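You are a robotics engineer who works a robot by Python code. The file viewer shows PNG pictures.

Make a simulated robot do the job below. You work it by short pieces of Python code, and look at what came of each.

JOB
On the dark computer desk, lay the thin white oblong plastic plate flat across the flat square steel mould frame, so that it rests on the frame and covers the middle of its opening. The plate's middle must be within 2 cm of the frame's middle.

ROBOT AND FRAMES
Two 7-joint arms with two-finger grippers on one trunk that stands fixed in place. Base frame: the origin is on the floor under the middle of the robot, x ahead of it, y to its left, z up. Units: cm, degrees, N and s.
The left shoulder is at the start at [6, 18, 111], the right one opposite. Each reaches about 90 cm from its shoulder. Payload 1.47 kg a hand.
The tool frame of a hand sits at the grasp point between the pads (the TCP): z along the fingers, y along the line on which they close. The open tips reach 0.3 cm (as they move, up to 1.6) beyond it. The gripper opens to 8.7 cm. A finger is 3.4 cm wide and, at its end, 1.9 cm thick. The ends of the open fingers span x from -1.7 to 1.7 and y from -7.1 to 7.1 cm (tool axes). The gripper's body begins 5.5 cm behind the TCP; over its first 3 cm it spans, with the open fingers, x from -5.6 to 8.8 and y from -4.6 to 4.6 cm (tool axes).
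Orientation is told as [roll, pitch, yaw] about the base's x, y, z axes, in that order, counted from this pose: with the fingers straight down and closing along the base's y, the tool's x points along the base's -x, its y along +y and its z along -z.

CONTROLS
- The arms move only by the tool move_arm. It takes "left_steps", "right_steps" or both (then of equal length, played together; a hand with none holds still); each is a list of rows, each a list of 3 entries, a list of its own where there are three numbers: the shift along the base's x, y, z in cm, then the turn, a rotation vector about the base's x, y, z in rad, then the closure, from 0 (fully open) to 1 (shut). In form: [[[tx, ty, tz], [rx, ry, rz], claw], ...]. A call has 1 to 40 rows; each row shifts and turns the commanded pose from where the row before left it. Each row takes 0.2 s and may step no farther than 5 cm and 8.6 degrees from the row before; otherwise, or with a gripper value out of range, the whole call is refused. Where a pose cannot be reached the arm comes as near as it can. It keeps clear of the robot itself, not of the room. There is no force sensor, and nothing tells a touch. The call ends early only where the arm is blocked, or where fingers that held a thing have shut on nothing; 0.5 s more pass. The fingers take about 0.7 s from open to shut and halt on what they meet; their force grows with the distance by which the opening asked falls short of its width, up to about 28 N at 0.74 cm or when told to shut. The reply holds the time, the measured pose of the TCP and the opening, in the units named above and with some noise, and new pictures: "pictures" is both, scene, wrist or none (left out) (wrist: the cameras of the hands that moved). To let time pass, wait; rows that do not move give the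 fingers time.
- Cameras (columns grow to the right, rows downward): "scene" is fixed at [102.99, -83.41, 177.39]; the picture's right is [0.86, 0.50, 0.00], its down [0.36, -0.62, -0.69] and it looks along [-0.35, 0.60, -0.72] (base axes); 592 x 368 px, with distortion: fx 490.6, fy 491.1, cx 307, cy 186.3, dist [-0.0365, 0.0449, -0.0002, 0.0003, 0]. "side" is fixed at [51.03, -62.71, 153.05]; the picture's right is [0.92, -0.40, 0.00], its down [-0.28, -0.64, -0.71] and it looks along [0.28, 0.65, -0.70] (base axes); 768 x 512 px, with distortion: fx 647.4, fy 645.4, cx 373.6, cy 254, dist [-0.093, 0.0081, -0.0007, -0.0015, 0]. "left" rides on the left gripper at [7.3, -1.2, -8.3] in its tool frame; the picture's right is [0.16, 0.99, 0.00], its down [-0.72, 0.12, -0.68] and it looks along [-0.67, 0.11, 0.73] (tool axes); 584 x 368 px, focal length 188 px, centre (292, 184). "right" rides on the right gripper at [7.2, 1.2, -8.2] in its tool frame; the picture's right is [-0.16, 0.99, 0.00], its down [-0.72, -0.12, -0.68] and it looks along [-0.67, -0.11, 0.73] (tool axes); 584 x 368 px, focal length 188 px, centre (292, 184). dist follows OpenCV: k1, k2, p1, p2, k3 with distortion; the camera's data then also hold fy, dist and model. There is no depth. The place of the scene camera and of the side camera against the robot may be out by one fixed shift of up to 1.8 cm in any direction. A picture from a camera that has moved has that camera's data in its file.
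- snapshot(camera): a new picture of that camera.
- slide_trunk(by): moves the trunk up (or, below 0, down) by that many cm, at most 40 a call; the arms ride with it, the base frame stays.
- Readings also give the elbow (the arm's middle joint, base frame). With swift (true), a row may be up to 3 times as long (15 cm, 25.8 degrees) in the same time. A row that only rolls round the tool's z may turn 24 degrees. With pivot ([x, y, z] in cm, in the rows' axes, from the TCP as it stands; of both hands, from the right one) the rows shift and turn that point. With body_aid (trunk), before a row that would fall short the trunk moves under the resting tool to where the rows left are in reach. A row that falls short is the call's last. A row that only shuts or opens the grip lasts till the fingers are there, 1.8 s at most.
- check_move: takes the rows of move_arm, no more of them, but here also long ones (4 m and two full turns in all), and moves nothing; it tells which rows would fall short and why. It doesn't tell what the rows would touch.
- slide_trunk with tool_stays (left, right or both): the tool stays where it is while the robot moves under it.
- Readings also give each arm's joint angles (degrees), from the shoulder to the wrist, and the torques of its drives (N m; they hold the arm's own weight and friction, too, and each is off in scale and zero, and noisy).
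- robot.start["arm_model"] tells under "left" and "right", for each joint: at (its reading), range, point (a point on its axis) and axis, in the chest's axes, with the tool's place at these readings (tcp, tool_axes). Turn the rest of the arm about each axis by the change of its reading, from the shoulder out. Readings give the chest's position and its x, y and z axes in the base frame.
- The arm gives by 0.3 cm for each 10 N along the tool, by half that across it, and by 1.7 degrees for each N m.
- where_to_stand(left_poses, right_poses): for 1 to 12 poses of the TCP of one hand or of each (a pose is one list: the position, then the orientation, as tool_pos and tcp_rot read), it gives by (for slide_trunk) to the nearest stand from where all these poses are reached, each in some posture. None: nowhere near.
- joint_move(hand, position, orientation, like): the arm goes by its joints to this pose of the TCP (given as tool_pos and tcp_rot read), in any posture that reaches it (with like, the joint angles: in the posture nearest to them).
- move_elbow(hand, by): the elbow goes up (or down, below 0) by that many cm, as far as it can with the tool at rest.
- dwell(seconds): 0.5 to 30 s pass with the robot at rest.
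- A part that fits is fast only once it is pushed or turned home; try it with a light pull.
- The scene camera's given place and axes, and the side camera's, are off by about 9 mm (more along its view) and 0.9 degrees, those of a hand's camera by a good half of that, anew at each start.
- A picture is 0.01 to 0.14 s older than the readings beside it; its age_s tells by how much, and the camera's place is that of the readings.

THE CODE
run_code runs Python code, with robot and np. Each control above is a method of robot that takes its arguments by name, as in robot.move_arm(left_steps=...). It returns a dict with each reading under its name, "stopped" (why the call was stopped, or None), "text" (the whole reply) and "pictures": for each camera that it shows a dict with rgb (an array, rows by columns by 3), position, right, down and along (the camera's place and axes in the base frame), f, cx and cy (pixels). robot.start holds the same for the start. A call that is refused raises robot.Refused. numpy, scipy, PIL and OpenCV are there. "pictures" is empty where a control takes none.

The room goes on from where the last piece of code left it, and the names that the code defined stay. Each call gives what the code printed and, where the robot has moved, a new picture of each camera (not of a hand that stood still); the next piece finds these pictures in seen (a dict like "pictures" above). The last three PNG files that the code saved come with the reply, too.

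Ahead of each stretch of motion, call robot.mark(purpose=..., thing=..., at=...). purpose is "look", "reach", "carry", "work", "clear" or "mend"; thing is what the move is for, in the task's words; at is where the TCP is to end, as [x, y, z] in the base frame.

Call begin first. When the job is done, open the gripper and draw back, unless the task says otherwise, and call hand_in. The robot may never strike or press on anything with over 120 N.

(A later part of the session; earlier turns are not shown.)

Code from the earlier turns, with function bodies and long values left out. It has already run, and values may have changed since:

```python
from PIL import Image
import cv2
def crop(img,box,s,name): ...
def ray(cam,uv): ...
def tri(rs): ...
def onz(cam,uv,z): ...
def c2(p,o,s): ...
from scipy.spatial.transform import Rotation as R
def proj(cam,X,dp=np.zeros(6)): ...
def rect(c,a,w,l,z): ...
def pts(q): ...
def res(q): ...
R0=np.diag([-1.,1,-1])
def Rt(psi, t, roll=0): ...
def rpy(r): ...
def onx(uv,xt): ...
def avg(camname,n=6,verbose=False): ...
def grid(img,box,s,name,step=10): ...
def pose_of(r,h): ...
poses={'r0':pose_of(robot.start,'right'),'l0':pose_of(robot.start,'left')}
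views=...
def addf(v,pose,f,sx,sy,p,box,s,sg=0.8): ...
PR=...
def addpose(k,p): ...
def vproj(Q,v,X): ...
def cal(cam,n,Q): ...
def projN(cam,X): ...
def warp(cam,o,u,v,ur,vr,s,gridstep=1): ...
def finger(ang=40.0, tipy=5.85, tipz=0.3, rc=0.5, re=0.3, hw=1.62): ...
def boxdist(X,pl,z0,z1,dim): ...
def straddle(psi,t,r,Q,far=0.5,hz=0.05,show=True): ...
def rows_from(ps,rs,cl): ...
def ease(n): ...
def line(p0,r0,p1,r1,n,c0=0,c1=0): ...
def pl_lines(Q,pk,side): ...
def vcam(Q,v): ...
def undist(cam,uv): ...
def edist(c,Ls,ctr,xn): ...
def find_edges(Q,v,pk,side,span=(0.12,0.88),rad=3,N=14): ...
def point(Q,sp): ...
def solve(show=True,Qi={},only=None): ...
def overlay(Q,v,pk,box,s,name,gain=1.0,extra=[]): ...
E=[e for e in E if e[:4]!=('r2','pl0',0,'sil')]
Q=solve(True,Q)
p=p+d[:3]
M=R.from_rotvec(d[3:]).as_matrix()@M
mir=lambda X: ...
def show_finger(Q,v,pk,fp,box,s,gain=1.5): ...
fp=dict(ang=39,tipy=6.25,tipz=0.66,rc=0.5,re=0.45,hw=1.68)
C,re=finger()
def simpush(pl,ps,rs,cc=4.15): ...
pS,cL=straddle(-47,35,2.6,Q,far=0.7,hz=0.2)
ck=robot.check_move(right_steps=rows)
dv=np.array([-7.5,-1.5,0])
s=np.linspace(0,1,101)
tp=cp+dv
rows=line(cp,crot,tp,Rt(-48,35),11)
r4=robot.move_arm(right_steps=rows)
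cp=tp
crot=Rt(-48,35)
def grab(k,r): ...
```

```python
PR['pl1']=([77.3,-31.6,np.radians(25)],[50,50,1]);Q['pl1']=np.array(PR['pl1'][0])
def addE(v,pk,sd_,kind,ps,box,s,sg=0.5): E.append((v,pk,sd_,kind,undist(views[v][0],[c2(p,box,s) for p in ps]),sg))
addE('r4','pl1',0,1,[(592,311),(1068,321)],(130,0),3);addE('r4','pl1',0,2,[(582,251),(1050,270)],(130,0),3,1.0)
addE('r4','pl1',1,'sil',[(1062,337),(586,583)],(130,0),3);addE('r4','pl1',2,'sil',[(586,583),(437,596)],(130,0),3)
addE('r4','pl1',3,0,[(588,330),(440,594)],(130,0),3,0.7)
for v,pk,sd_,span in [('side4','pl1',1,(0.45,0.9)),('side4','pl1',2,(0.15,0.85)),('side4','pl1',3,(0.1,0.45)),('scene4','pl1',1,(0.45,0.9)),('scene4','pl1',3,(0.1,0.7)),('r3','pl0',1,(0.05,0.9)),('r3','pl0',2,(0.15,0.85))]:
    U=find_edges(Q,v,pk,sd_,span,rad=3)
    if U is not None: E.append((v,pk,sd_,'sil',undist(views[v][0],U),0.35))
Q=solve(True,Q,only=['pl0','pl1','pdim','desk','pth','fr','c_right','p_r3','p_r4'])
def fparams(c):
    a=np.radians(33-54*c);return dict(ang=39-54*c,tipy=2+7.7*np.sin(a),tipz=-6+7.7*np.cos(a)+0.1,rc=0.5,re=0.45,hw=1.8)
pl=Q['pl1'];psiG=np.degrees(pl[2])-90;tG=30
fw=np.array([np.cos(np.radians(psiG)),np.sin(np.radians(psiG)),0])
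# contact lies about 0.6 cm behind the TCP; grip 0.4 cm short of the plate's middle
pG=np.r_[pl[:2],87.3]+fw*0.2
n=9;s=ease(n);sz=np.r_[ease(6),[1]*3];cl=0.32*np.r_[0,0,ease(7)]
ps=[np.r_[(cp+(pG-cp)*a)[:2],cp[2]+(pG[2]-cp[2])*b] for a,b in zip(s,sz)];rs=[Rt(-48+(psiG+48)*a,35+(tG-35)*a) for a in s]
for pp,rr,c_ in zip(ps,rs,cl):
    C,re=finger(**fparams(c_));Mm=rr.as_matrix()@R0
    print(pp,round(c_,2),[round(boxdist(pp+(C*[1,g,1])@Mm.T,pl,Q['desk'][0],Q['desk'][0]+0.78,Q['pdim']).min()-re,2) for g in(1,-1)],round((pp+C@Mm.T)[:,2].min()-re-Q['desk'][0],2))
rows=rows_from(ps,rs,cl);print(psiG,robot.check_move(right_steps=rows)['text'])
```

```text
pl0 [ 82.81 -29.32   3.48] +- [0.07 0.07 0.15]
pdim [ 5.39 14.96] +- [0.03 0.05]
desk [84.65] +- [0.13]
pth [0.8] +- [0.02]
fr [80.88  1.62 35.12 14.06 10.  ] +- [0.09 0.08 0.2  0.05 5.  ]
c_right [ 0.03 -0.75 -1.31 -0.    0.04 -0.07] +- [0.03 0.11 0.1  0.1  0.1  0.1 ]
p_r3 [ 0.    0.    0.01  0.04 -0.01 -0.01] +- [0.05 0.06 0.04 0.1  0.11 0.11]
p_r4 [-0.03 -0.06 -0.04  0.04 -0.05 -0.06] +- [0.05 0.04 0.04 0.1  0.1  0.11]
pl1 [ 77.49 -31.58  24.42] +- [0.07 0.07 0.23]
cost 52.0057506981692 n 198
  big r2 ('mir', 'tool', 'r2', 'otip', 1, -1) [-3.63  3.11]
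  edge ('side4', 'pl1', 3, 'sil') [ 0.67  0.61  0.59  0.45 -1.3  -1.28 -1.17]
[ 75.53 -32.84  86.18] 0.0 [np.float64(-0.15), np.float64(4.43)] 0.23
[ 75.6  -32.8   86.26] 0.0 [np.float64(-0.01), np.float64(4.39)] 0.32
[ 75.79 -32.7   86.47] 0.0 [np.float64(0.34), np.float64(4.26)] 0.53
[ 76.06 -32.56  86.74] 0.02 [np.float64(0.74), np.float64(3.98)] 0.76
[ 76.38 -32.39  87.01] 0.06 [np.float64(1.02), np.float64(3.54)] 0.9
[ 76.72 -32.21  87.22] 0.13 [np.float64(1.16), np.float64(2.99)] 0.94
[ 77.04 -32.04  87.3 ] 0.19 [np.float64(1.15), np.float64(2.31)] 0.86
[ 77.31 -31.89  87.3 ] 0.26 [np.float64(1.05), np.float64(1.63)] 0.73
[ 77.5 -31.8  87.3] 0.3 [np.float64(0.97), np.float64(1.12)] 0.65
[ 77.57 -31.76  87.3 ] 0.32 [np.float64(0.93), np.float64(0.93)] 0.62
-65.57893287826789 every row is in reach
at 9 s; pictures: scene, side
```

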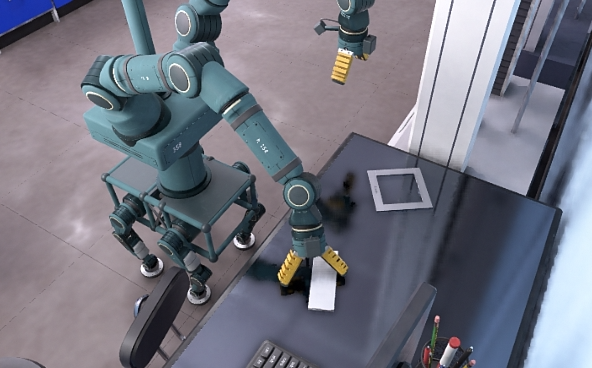

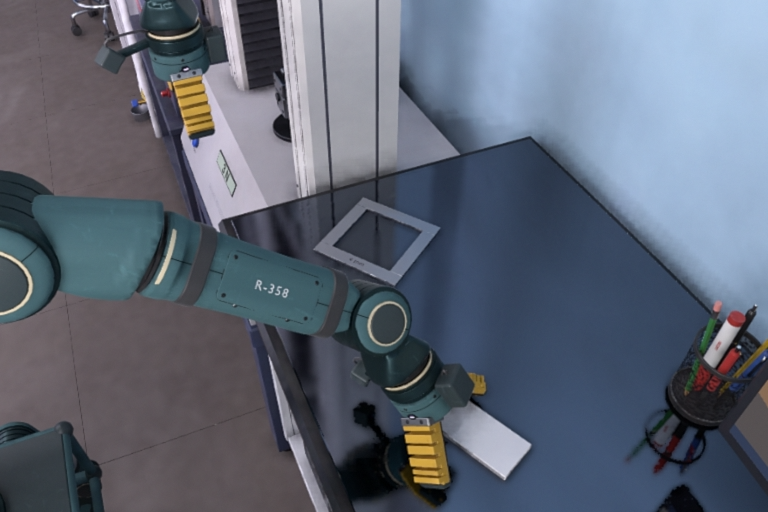

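```python
E=[e for e in E if e[:3]!=('side4','pl1',3)]
pG[2]=87.15;pG[:2]+=[0.08,0.08]
ps=[np.r_[(cp+(pG-cp)*a)[:2],cp[2]+(pG[2]-cp[2])*b] for a,b in zip(s,np.r_[ease(7),[1]*2])]
rows=rows_from(ps,rs,cl)
robot.mark(purpose='reach',thing='white plastic plate',at=[round(float(a),1) for a in pG])
r5=robot.move_arm(right_steps=rows);print(r5['text']);cp=pG.copy();crot=rs[-1];print(cp)
V5=grab('5',r5)
overlay(Q,'r5','pl1',(150,20,450,260),4,'a.png',1.5)
Image.fromarray(show_finger(Q,'r5','r5',fparams(0.32),(180,100,430,260),5)).save('b.png')
Image.fromarray(np.hstack([show_finger(Q,'side5','r5',fparams(0.32),(400,340,540,510),5),show_finger(Q,'scene5','r5',fparams(0.32),(280,235,370,320),10)])).save('c.png')
```

```text
clock: 11.4
left_tool_pos: [59.15, 13.88, 106.5]
left_tcp_rot: [-0.1, 0.0, 0.0]
left_gripper_width: 8.67
left_joint angles: [-11.2, 31.0, 1.5, 81.5, -21.3, 73.1, 19.8]
left_joint torques: [-6.93, -17.16, 3.38, -7.21, -0.06, 0.11, -0.08]
left_elbow: [27.45, 24.26, 131.88]
right_tool_pos: [77.6, -31.65, 87.22]
right_tcp_rot: [0.3, -29.8, -65.5]
right_gripper_width: 6.0
right_joint angles: [-6.3, 69.5, -29.3, 43.4, -22.8, 55.6, 73.1]
right_joint torques: [-8.73, -23.27, -0.47, -7.9, -0.48, -0.15, -0.07]
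right_elbow: [41.23, -19.05, 112.7]
right joints allow a turn about the tool's z of: [110.0, -250.0]
trunk travel left (down, up): [-2.9, 20.1]
chest position: [3.1, -0.06, 102.99]
chest axes: [[1.0, 0.0, 0.0], [0.0, 1.0, 0.0], [0.0, 0.0, 1.0]]
[ 77.65 -31.68  87.15]
[ 74.42 -21.77  90.69]
at 11 s; pictures: scene, right, side, a.png, b.png, c.png
```

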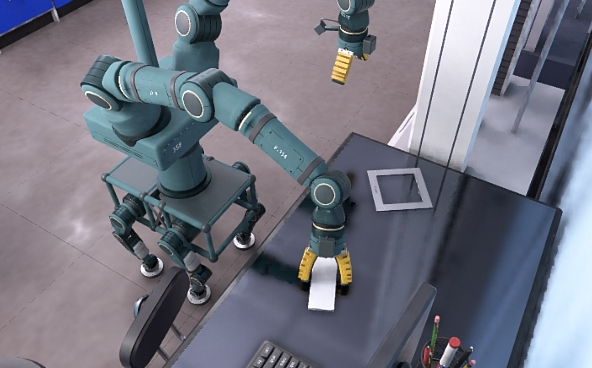

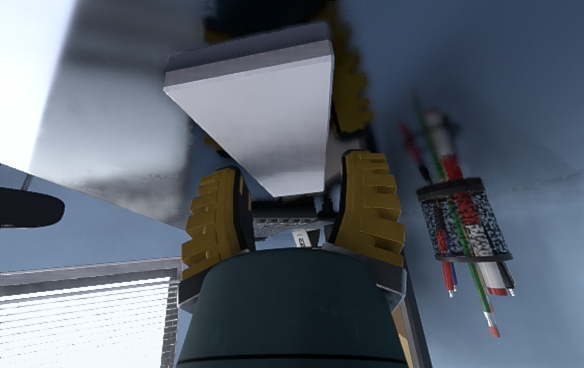

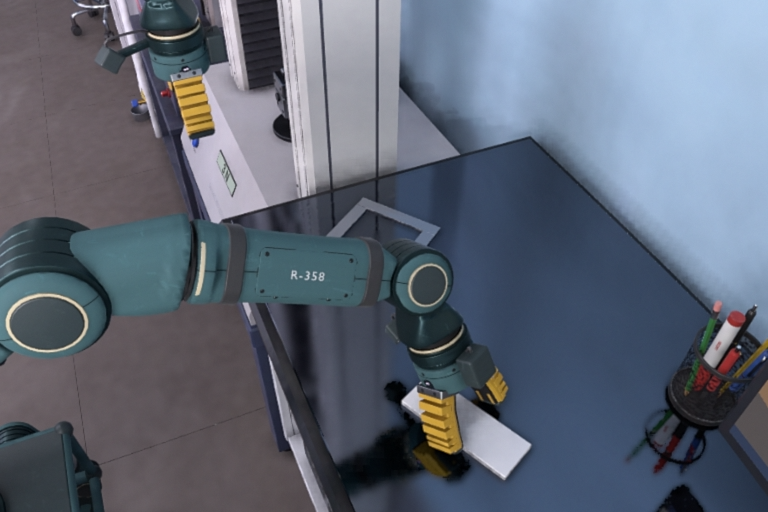

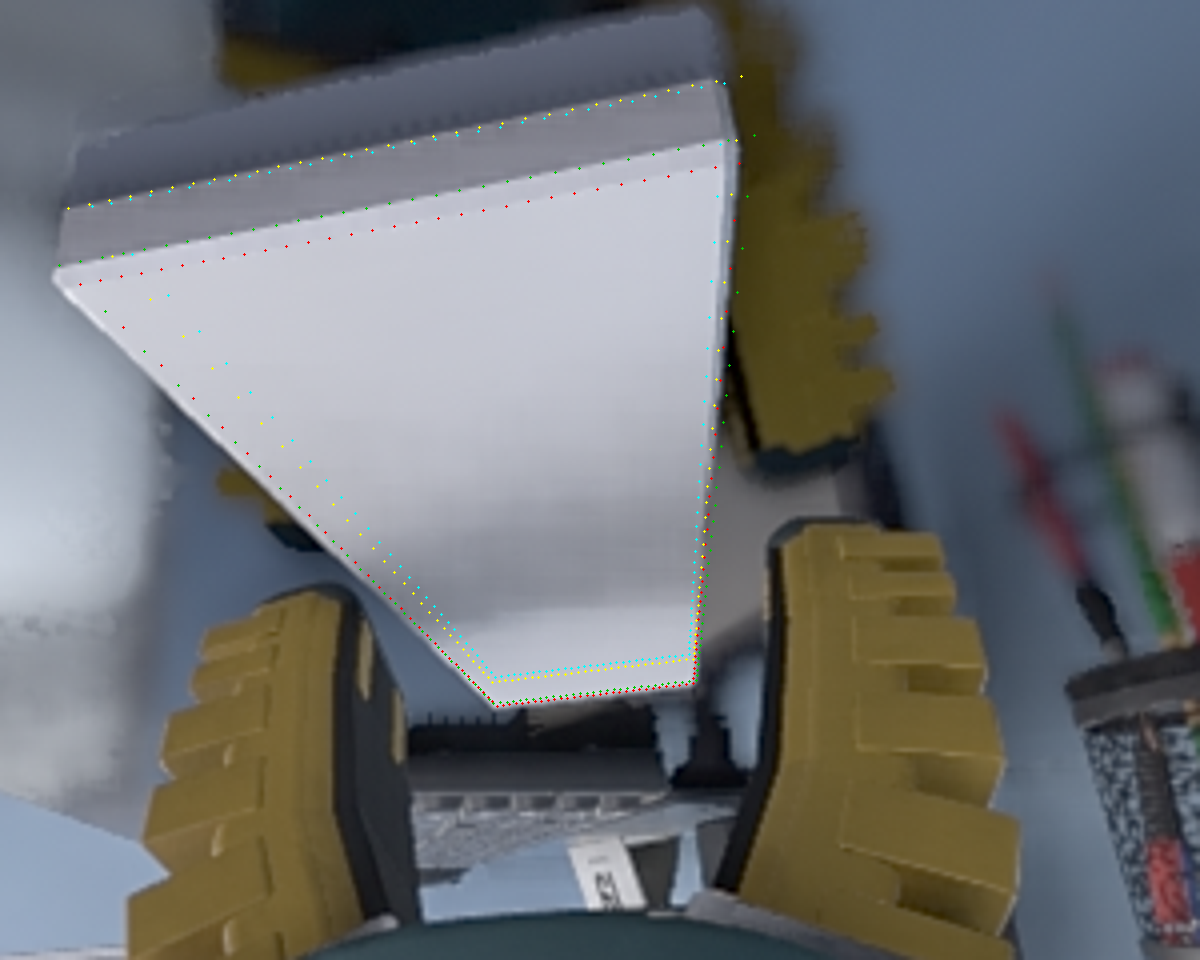

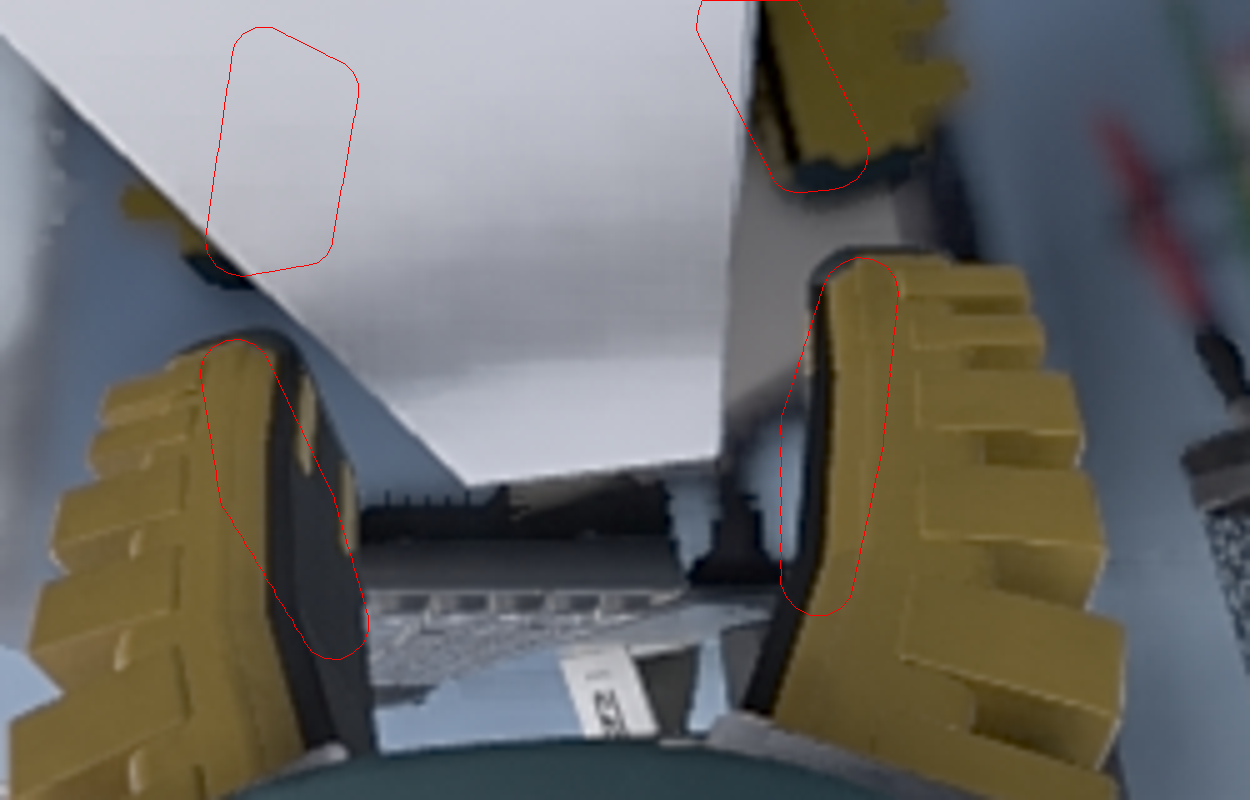

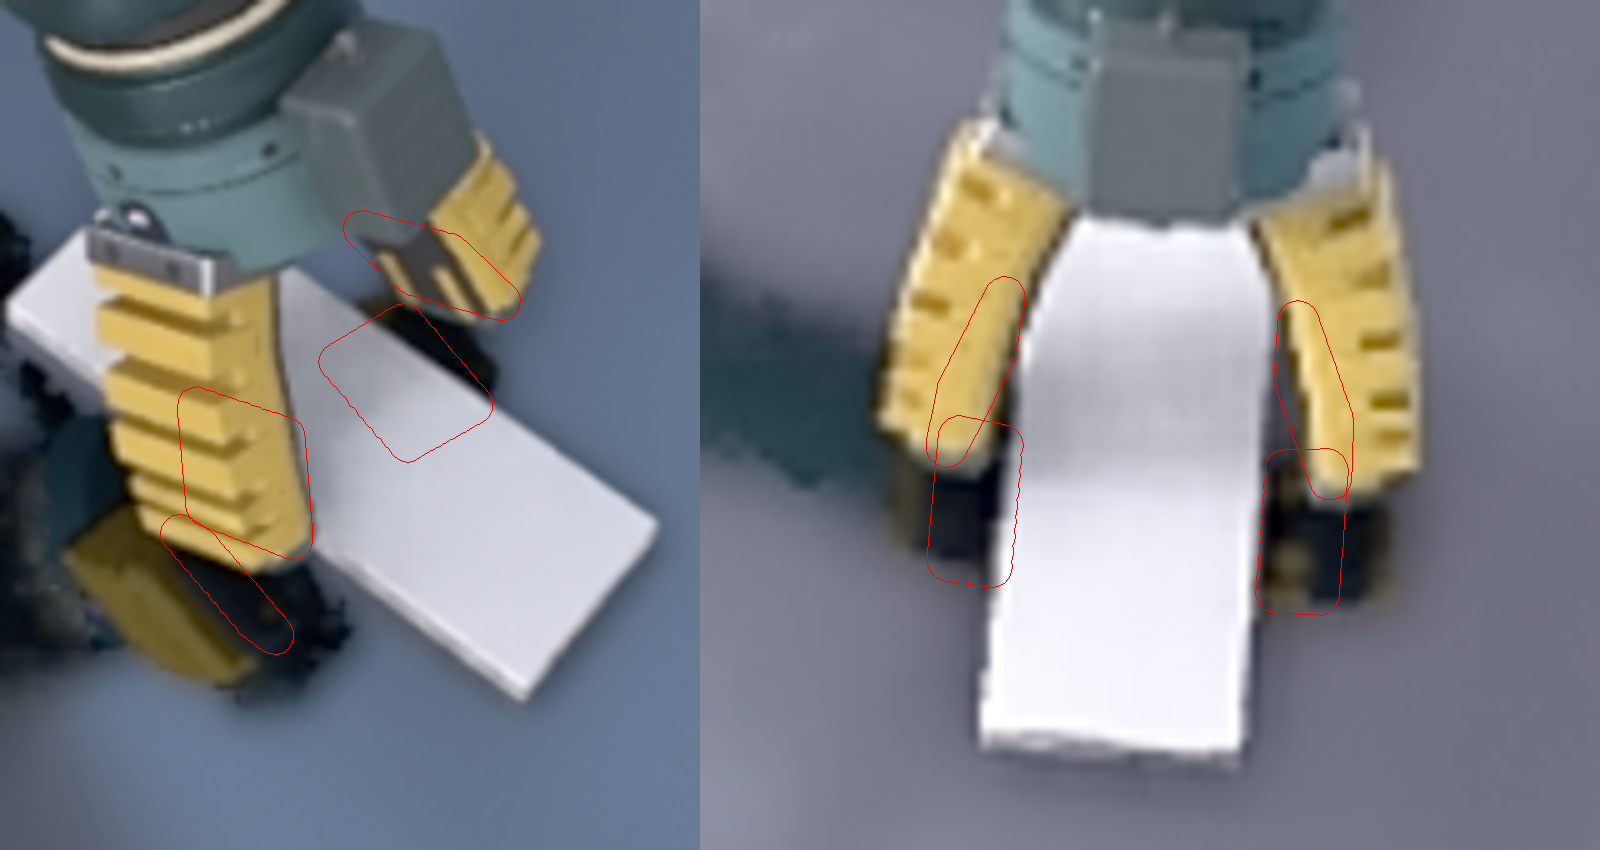

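```python
d=np.array([-0.04,-0.02,-0.12])
rows=[[list(d/2),[0,0,0],0.40],[list(d/2),[0,0,0],0.48],[[0,0,0],[0,0,0],0.58]]
r6=robot.move_arm(right_steps=rows);print(r6['text']);cp=cp+d
V6=grab('6',r6)
overlay(Q,'r6','pl1',(150,20,450,260),4,'a.png',1.5)
overlay(Q,'side6','pl1',(390,340,550,500),6,'b.png',1.5)
```

```text
clock: 13.0
left_tool_pos: [59.1, 13.9, 106.53]
left_tcp_rot: [-0.1, 0.0, 0.0]
left_gripper_width: 8.67
left_joint angles: [-11.2, 31.0, 1.5, 81.5, -21.3, 73.1, 19.8]
left_joint torques: [-6.92, -17.4, 3.38, -7.28, -0.05, 0.09, -0.05]
left_elbow: [27.45, 24.26, 131.88]
right_tool_pos: [77.66, -31.55, 87.32]
right_tcp_rot: [0.1, -29.9, -65.4]
right_gripper_width: 4.05
right_joint angles: [-6.4, 69.6, -29.4, 43.2, -22.9, 55.7, 73.0]
right_joint torques: [-7.65, -20.84, 0.02, -6.37, -0.32, -0.05, -0.11]
right_elbow: [41.33, -18.91, 112.44]
right joints allow a turn about the tool's z of: [110.0, -250.0]
trunk travel left (down, up): [-2.9, 20.1]
chest position: [3.06, -0.04, 102.99]
chest axes: [[1.0, 0.0, 0.0005], [0.0, 1.0, -0.0002], [-0.0005, 0.0002, 1.0]]
[ 74.42 -21.73  90.8 ]
at 13 s; pictures: scene, right, side, a.png, b.png
```

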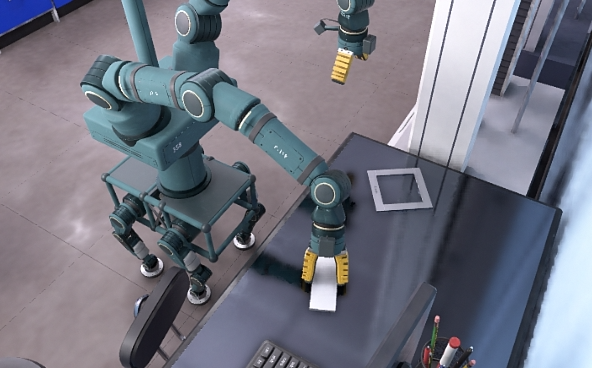

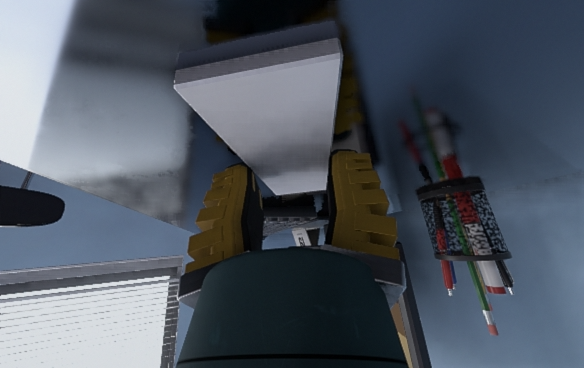

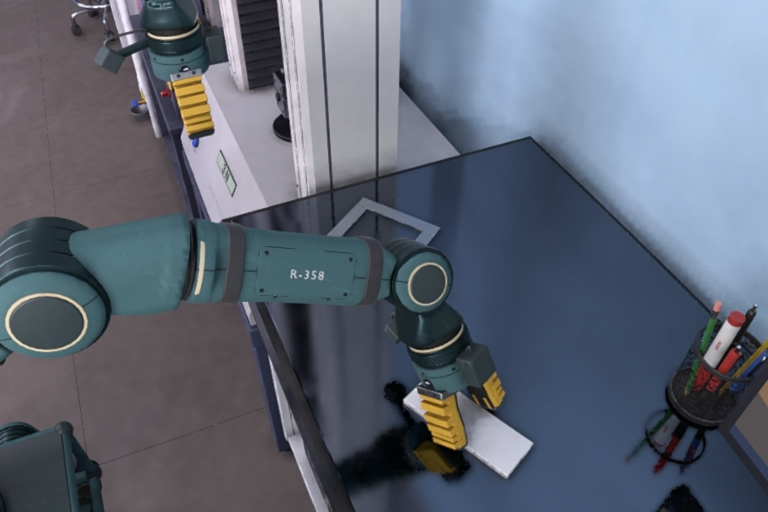

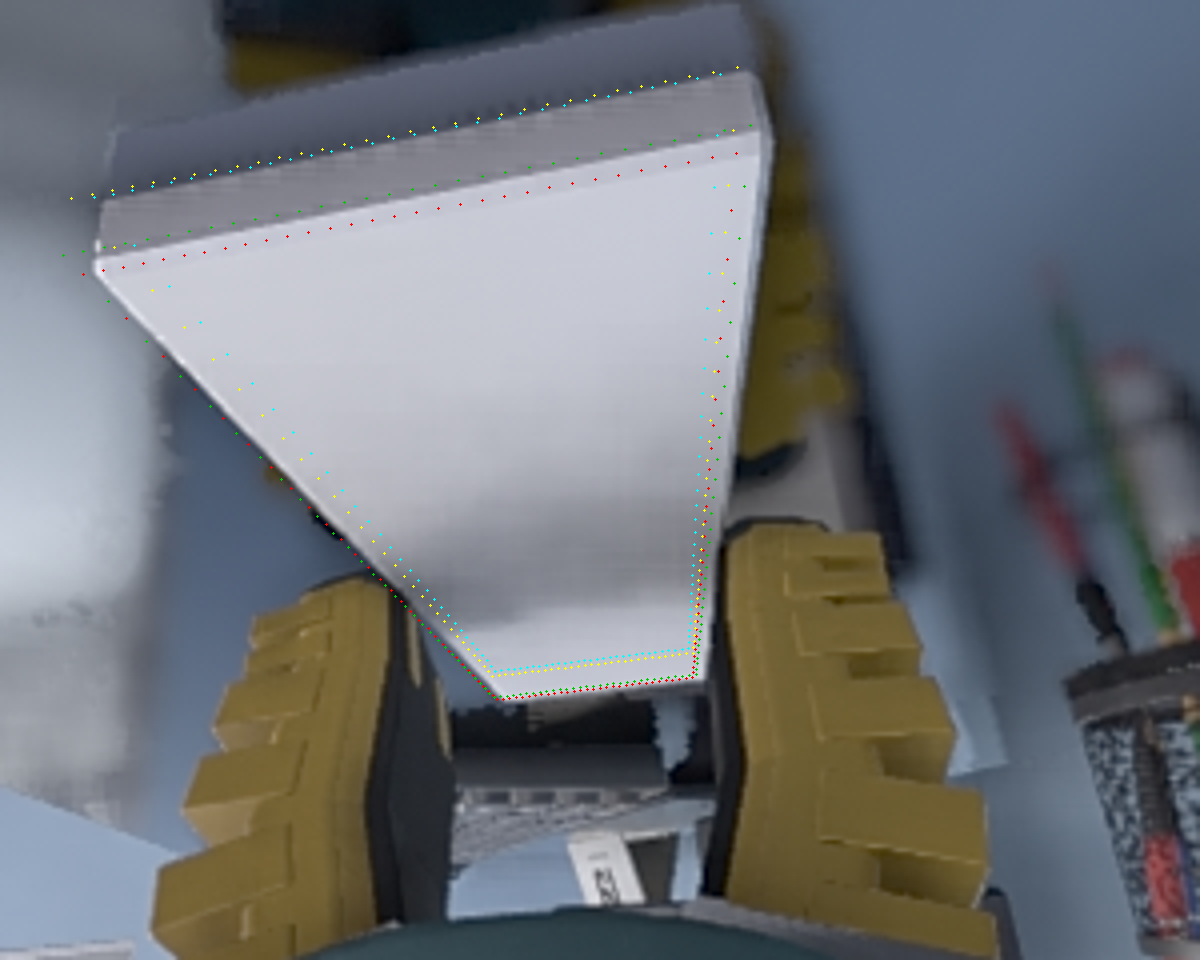

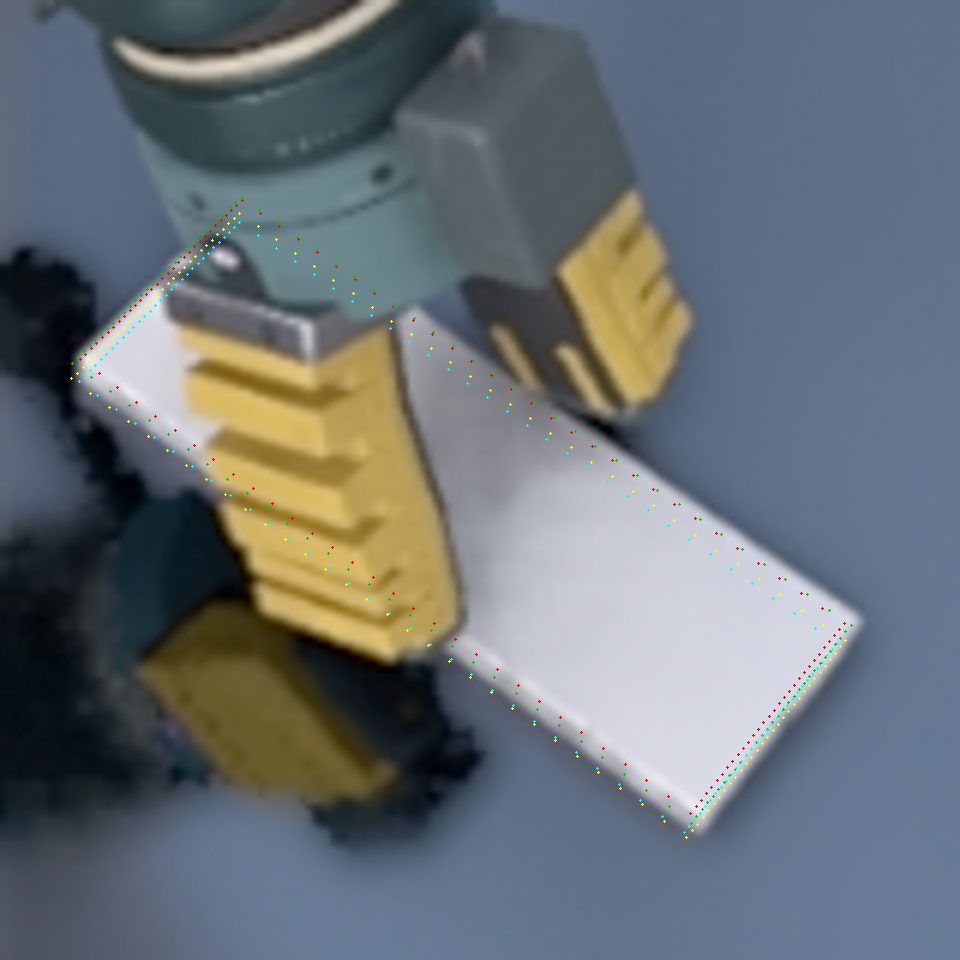

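```python
def tpose(Q,k):
    p,M=poses[k];d=Q.get('p_'+k,np.zeros(6));return p+d[:3],R.from_rotvec(d[3:]).as_matrix()@M
ims=[]
for k in('r5','r6'):
    c=vcam(Q,k);p,M=tpose(Q,k);print(M.T@(c['position']-p))
    a=warp(c,p+M[:,0]*1.65,M[:,1],M[:,2],(-6,6),(-5,2.5),100)
    a=(255*(a/255)**0.55).astype(np.uint8)
    for zz in(0,0.8):
        zt=(Q['desk'][0]+zz-(p+M[:,0]*1.65)[2])/M[2,2];print(zt);cv2.line(a,(330,int((zt+5)*100)),(870,int((zt+5)*100)),(255,0,0),1)
    ims.append(a)
Image.fromarray(np.vstack(ims)).save('a.png')
overlay(Q,'r6',None,(305,120,385,190),14,'b.png',2.0)
overlay(Q,'scene6',None,(290,240,360,320),14,'c.png',1.5)
```

```text
[ 8.64  1.5  -8.58]
2.014766635739056
1.0928458986937
[ 8.59  1.41 -8.59]
2.1292339554124013
1.2064006197775823
at 13 s; pictures: a.png, b.png, c.png
```

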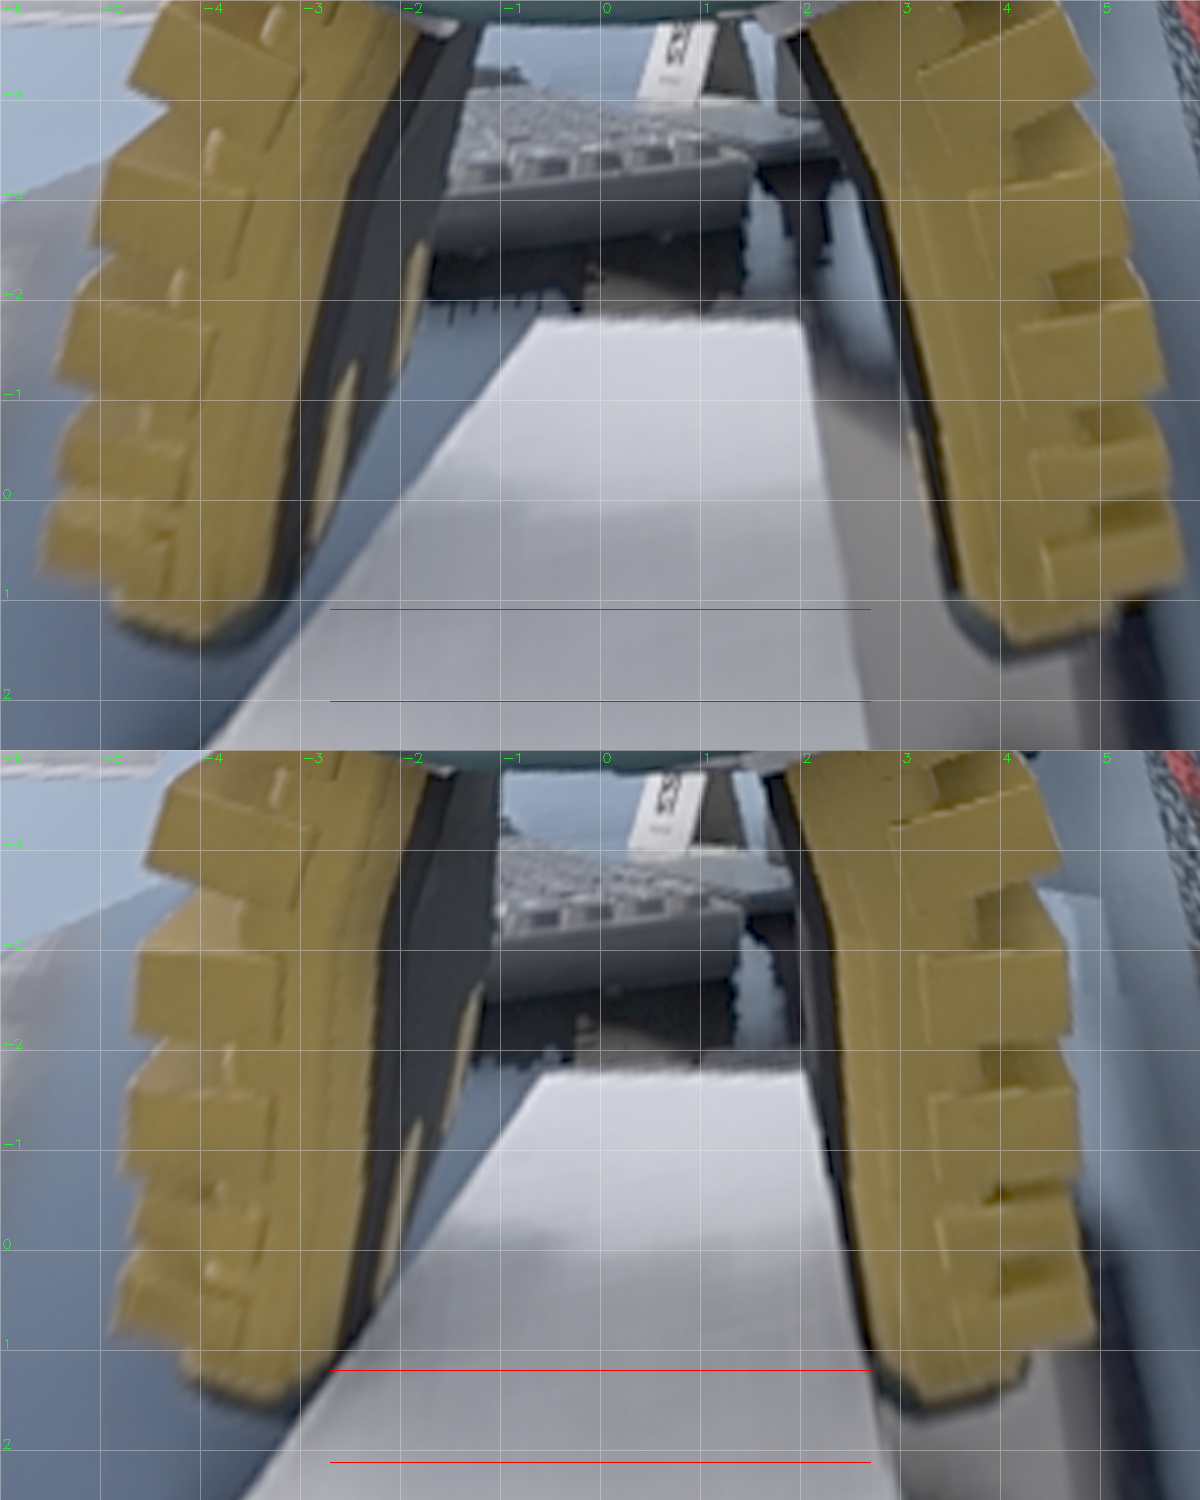

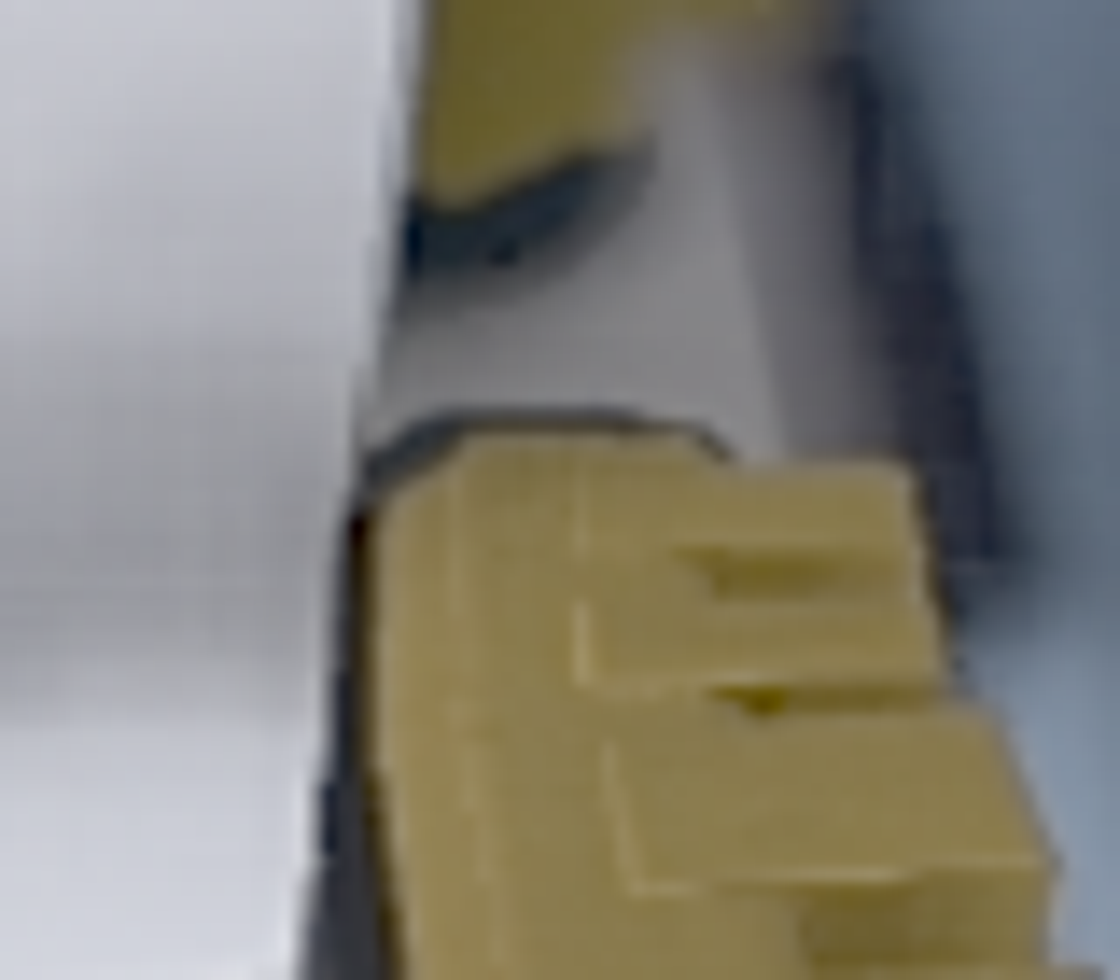

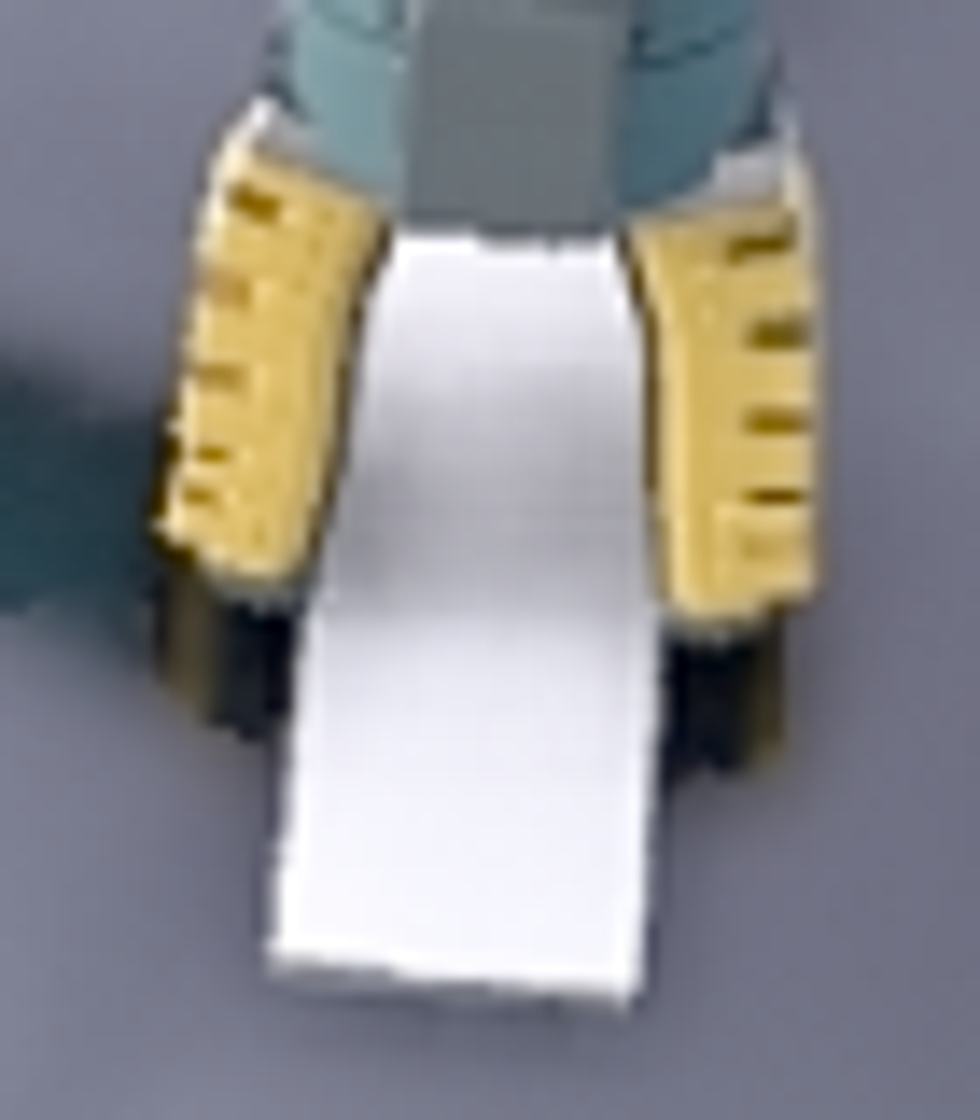

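```python
robot.mark(purpose='carry',thing='white plastic plate',at=[81.0,1.7,87.7])
tp=cp+[0.1,0.6,2.6];rows=line(cp,crot,tp,crot,5,0.58,0.58)
rows[0][0][:2]=[0,0];rows[1][0][:2]=[0.0,0.05];rows[2][0][:2]=[0.03,0.2];rows[3][0][:2]=[0.04,0.22];rows[4][0][:2]=[0.03,0.13]
r7=robot.move_arm(right_steps=rows);print(r7['text']);cp=tp;print(cp)
V7=grab('7',r7)
overlay(Q,'r7',None,(150,20,450,260),4,'a.png',1.5)
overlay(Q,'side7',None,(390,320,550,500),6,'b.png',1.5)
```

```text
clock: 14.7
left_tool_pos: [59.13, 13.88, 106.51]
left_tcp_rot: [-0.1, 0.0, 0.0]
left_gripper_width: 8.67
left_joint angles: [-11.2, 31.0, 1.5, 81.5, -21.3, 73.1, 19.8]
left_joint torques: [-6.89, -17.16, 3.45, -7.29, -0.05, 0.11, -0.04]
left_elbow: [27.45, 24.26, 131.88]
right_tool_pos: [77.63, -31.05, 89.66]
right_tcp_rot: [0.0, -29.9, -65.4]
right_gripper_width: 3.81
right_joint angles: [-7.4, 68.0, -29.4, 42.7, -22.8, 58.1, 72.3]
right_joint torques: [-9.3, -23.37, -0.64, -7.76, -0.47, -0.14, -0.09]
right_elbow: [41.18, -19.25, 113.83]
right joints allow a turn about the tool's z of: [110.0, -250.0]
trunk travel left (down, up): [-2.9, 20.1]
chest position: [3.09, -0.06, 102.99]
chest axes: [[1.0, 0.0, 0.0001], [0.0, 1.0, 0.0], [-0.0001, 0.0, 1.0]]
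[ 77.71 -31.1   89.63]
[ 74.45 -21.28  93.11]
at 15 s; pictures: scene, right, side, a.png, b.png
```

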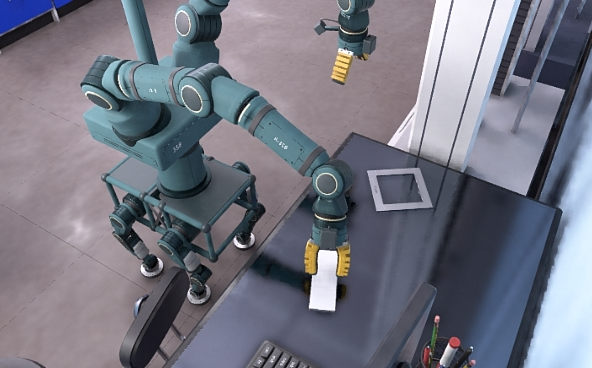

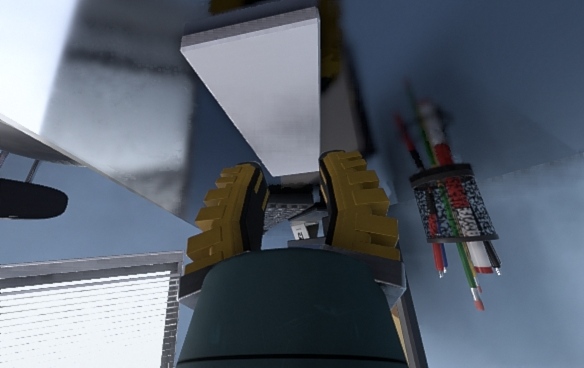

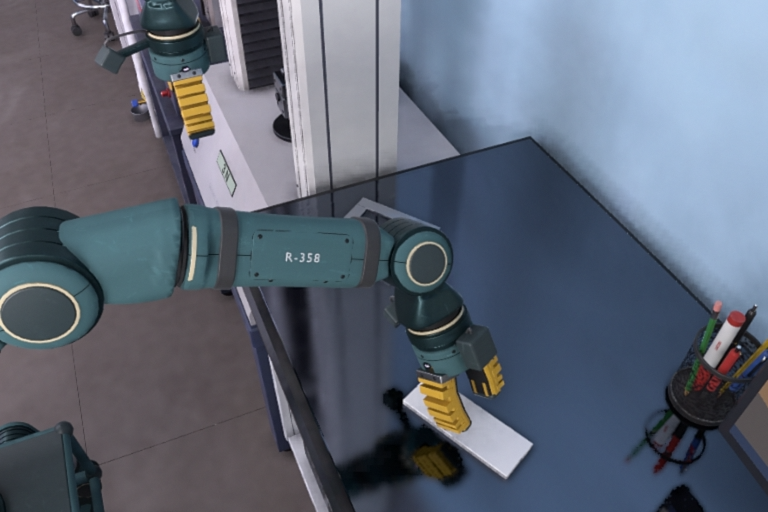

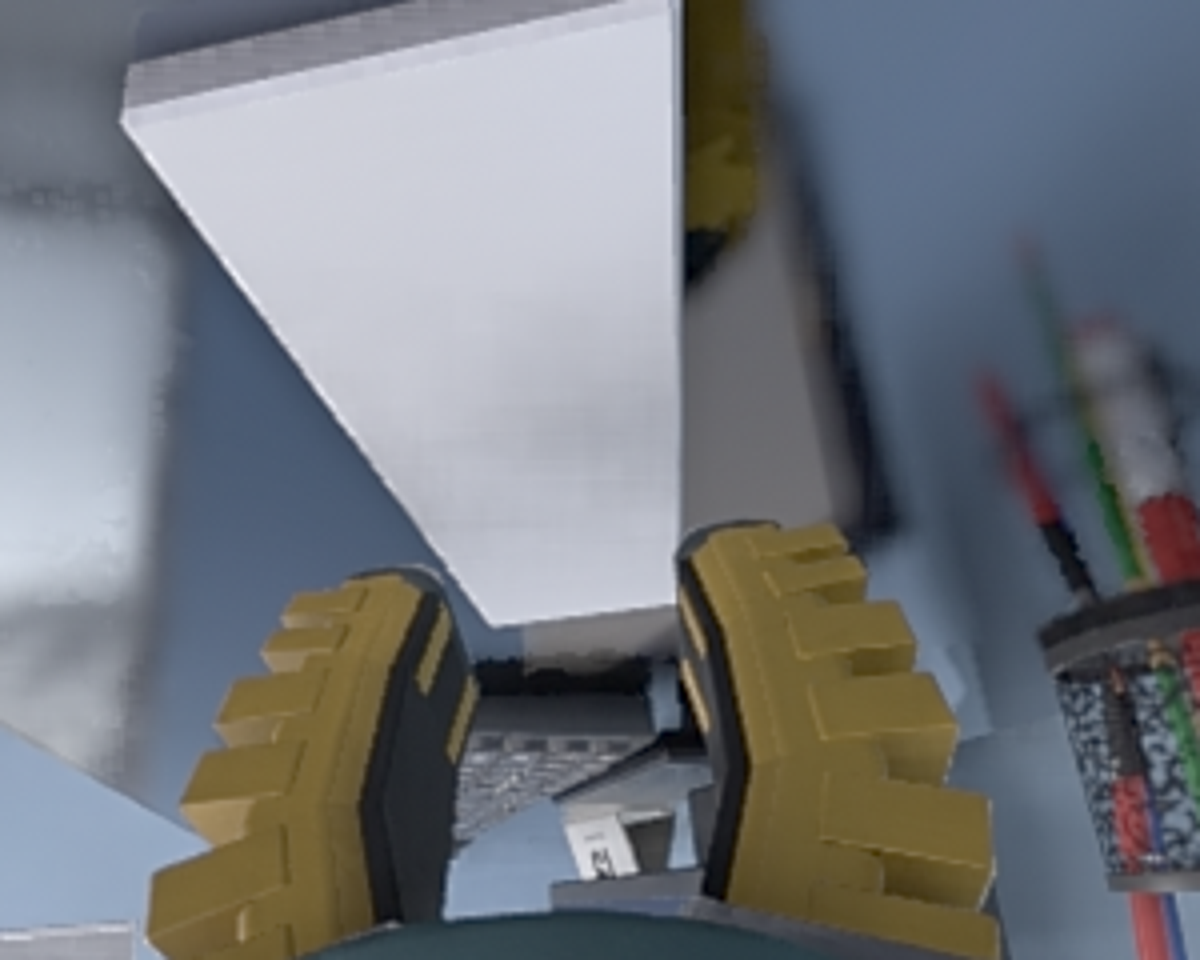

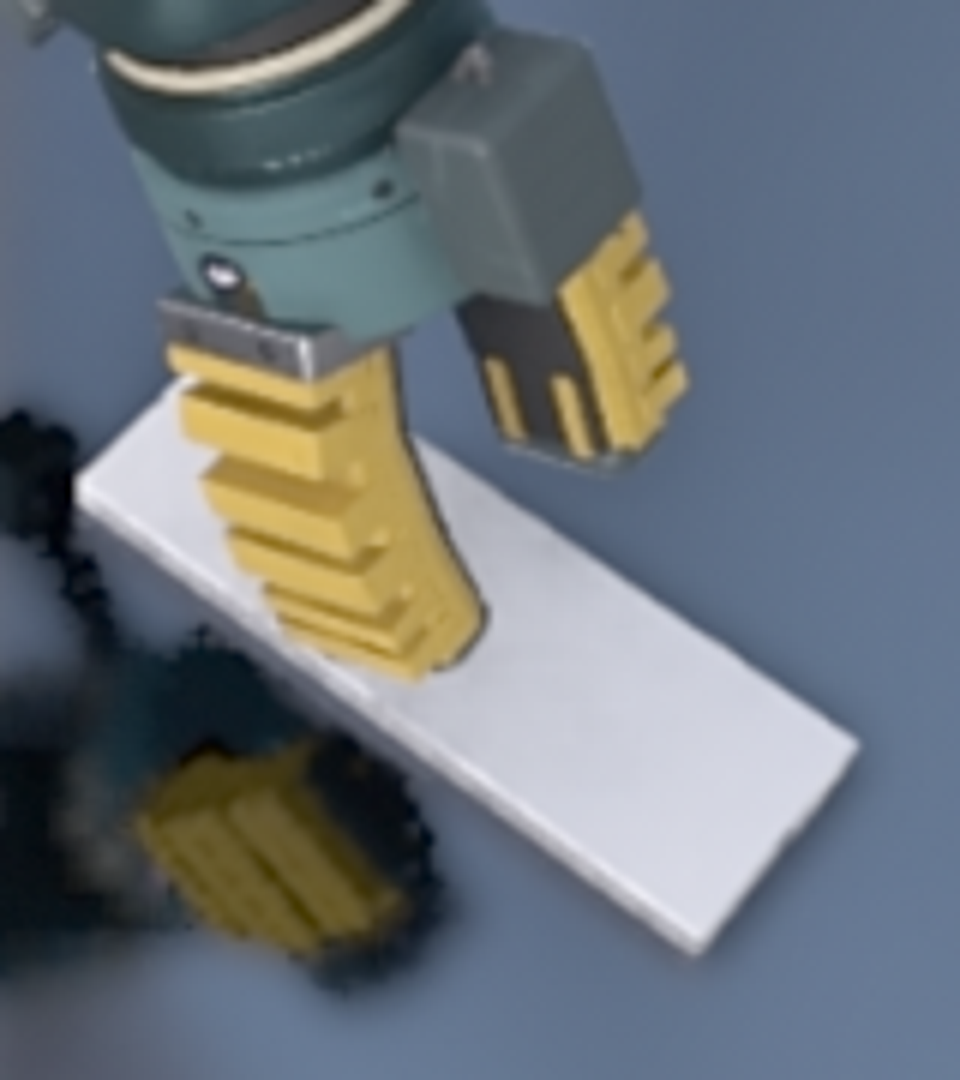

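```python
PR['pl2']=([77.7,-31.5,np.radians(24.5)],[50,50,1]);Q['pl2']=np.array(PR['pl2'][0])
addE('r7','pl2',0,1,[(125,110),(615,2)],(150,20),4)
addE('r7','pl2',1,'sil',[(683,10),(680,520)],(150,20),4);addE('r7','pl2',2,'sil',[(497,627),(672,603)],(150,20),4)
addE('r7','pl2',3,'sil',[(121,124),(492,626)],(150,20),4)
addE('r5','pl1',0,1,[(57,268),(725,139)],(150,20),4);addE('r5','pl1',1,'sil',[(739,146),(697,683)],(150,20),4);addE('r5','pl1',3,'sil',[(53,281),(494,708)],(150,20),4);addE('r5','pl1',2,'sil',[(497,709),(695,685)],(150,20),4)
for v,pk,sd_,span in [('side7','pl2',1,(0.4,0.9)),('side7','pl2',2,(0.15,0.85)),('scene7','pl2',1,(0.5,0.9)),('scene7','pl2',3,(0.1,0.5))]:
    U=find_edges(Q,v,pk,sd_,span,rad=3)
    if U is not None: E.append((v,pk,sd_,'sil',undist(views[v][0],U),0.35))
Q=solve(True,Q,only=['pl0','pl1','pl2','pdim','desk','pth','fr','c_right','p_r5','p_r7'])
def rel(Q,k,pk):
    p,M=tpose(Q,k);f=Q[pk];a=f[2]-np.pi/2;fw=np.array([np.cos(a),np.sin(a),0]);lf=np.array([-fw[1],fw[0],0]);d=p-np.r_[f[:2],Q['desk'][0]]
    return np.array([d@fw,d@lf,d[2]]),fw,lf
print(rel(Q,'r5','pl1')[0],rel(Q,'r7','pl2')[0])
def prof(k,x=1.65):
    c=vcam(Q,k);p,M=tpose(Q,k)
    a=warp(c,p+M[:,0]*x,M[:,1],M[:,2],(-6,6),(-5,2.5),100);a=(255*(a/255)**0.55).astype(np.uint8)
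    for zz in(0,0.8):
        zt=(Q['desk'][0]+zz-(p+M[:,0]*x)[2])/M[2,2];cv2.line(a,(330,int((zt+5)*100)),(870,int((zt+5)*100)),(255,0,0),1)
    return a
Image.fromarray(prof('r7')).save('a.png')
```

```text
pl0 [ 82.78 -29.29   3.49] +- [0.06 0.06 0.15]
pdim [ 5.39 14.94] +- [0.03 0.05]
desk [84.72] +- [0.12]
pth [0.8] +- [0.02]
fr [80.86  1.64 35.11 14.06 10.  ] +- [0.08 0.08 0.2  0.05 5.  ]
c_right [ 0.02 -0.71 -1.35 -0.01 -0.02 -0.09] +- [0.03 0.1  0.09 0.08 0.1  0.09]
pl1 [ 77.42 -31.55  24.73] +- [0.05 0.06 0.17]
p_r5 [ 0.03 -0.01 -0.03  0.02 -0.01 -0.04] +- [0.04 0.04 0.03 0.1  0.11 0.1 ]
p_r7 [ 0.02  0.02 -0.02 -0.   -0.03  0.  ] +- [0.04 0.04 0.04 0.1  0.11 0.11]
pl2 [ 77.59 -31.57  24.93] +- [0.05 0.06 0.21]
cost 47.477507406133796 n 220
  big r2 ('mir', 'tool', 'r2', 'otip', 1, -1) [-3.73  3.09]
[0.18 0.14 2.47] [-0.47  0.28  4.92]
at 15 s; pictures: a.png
```

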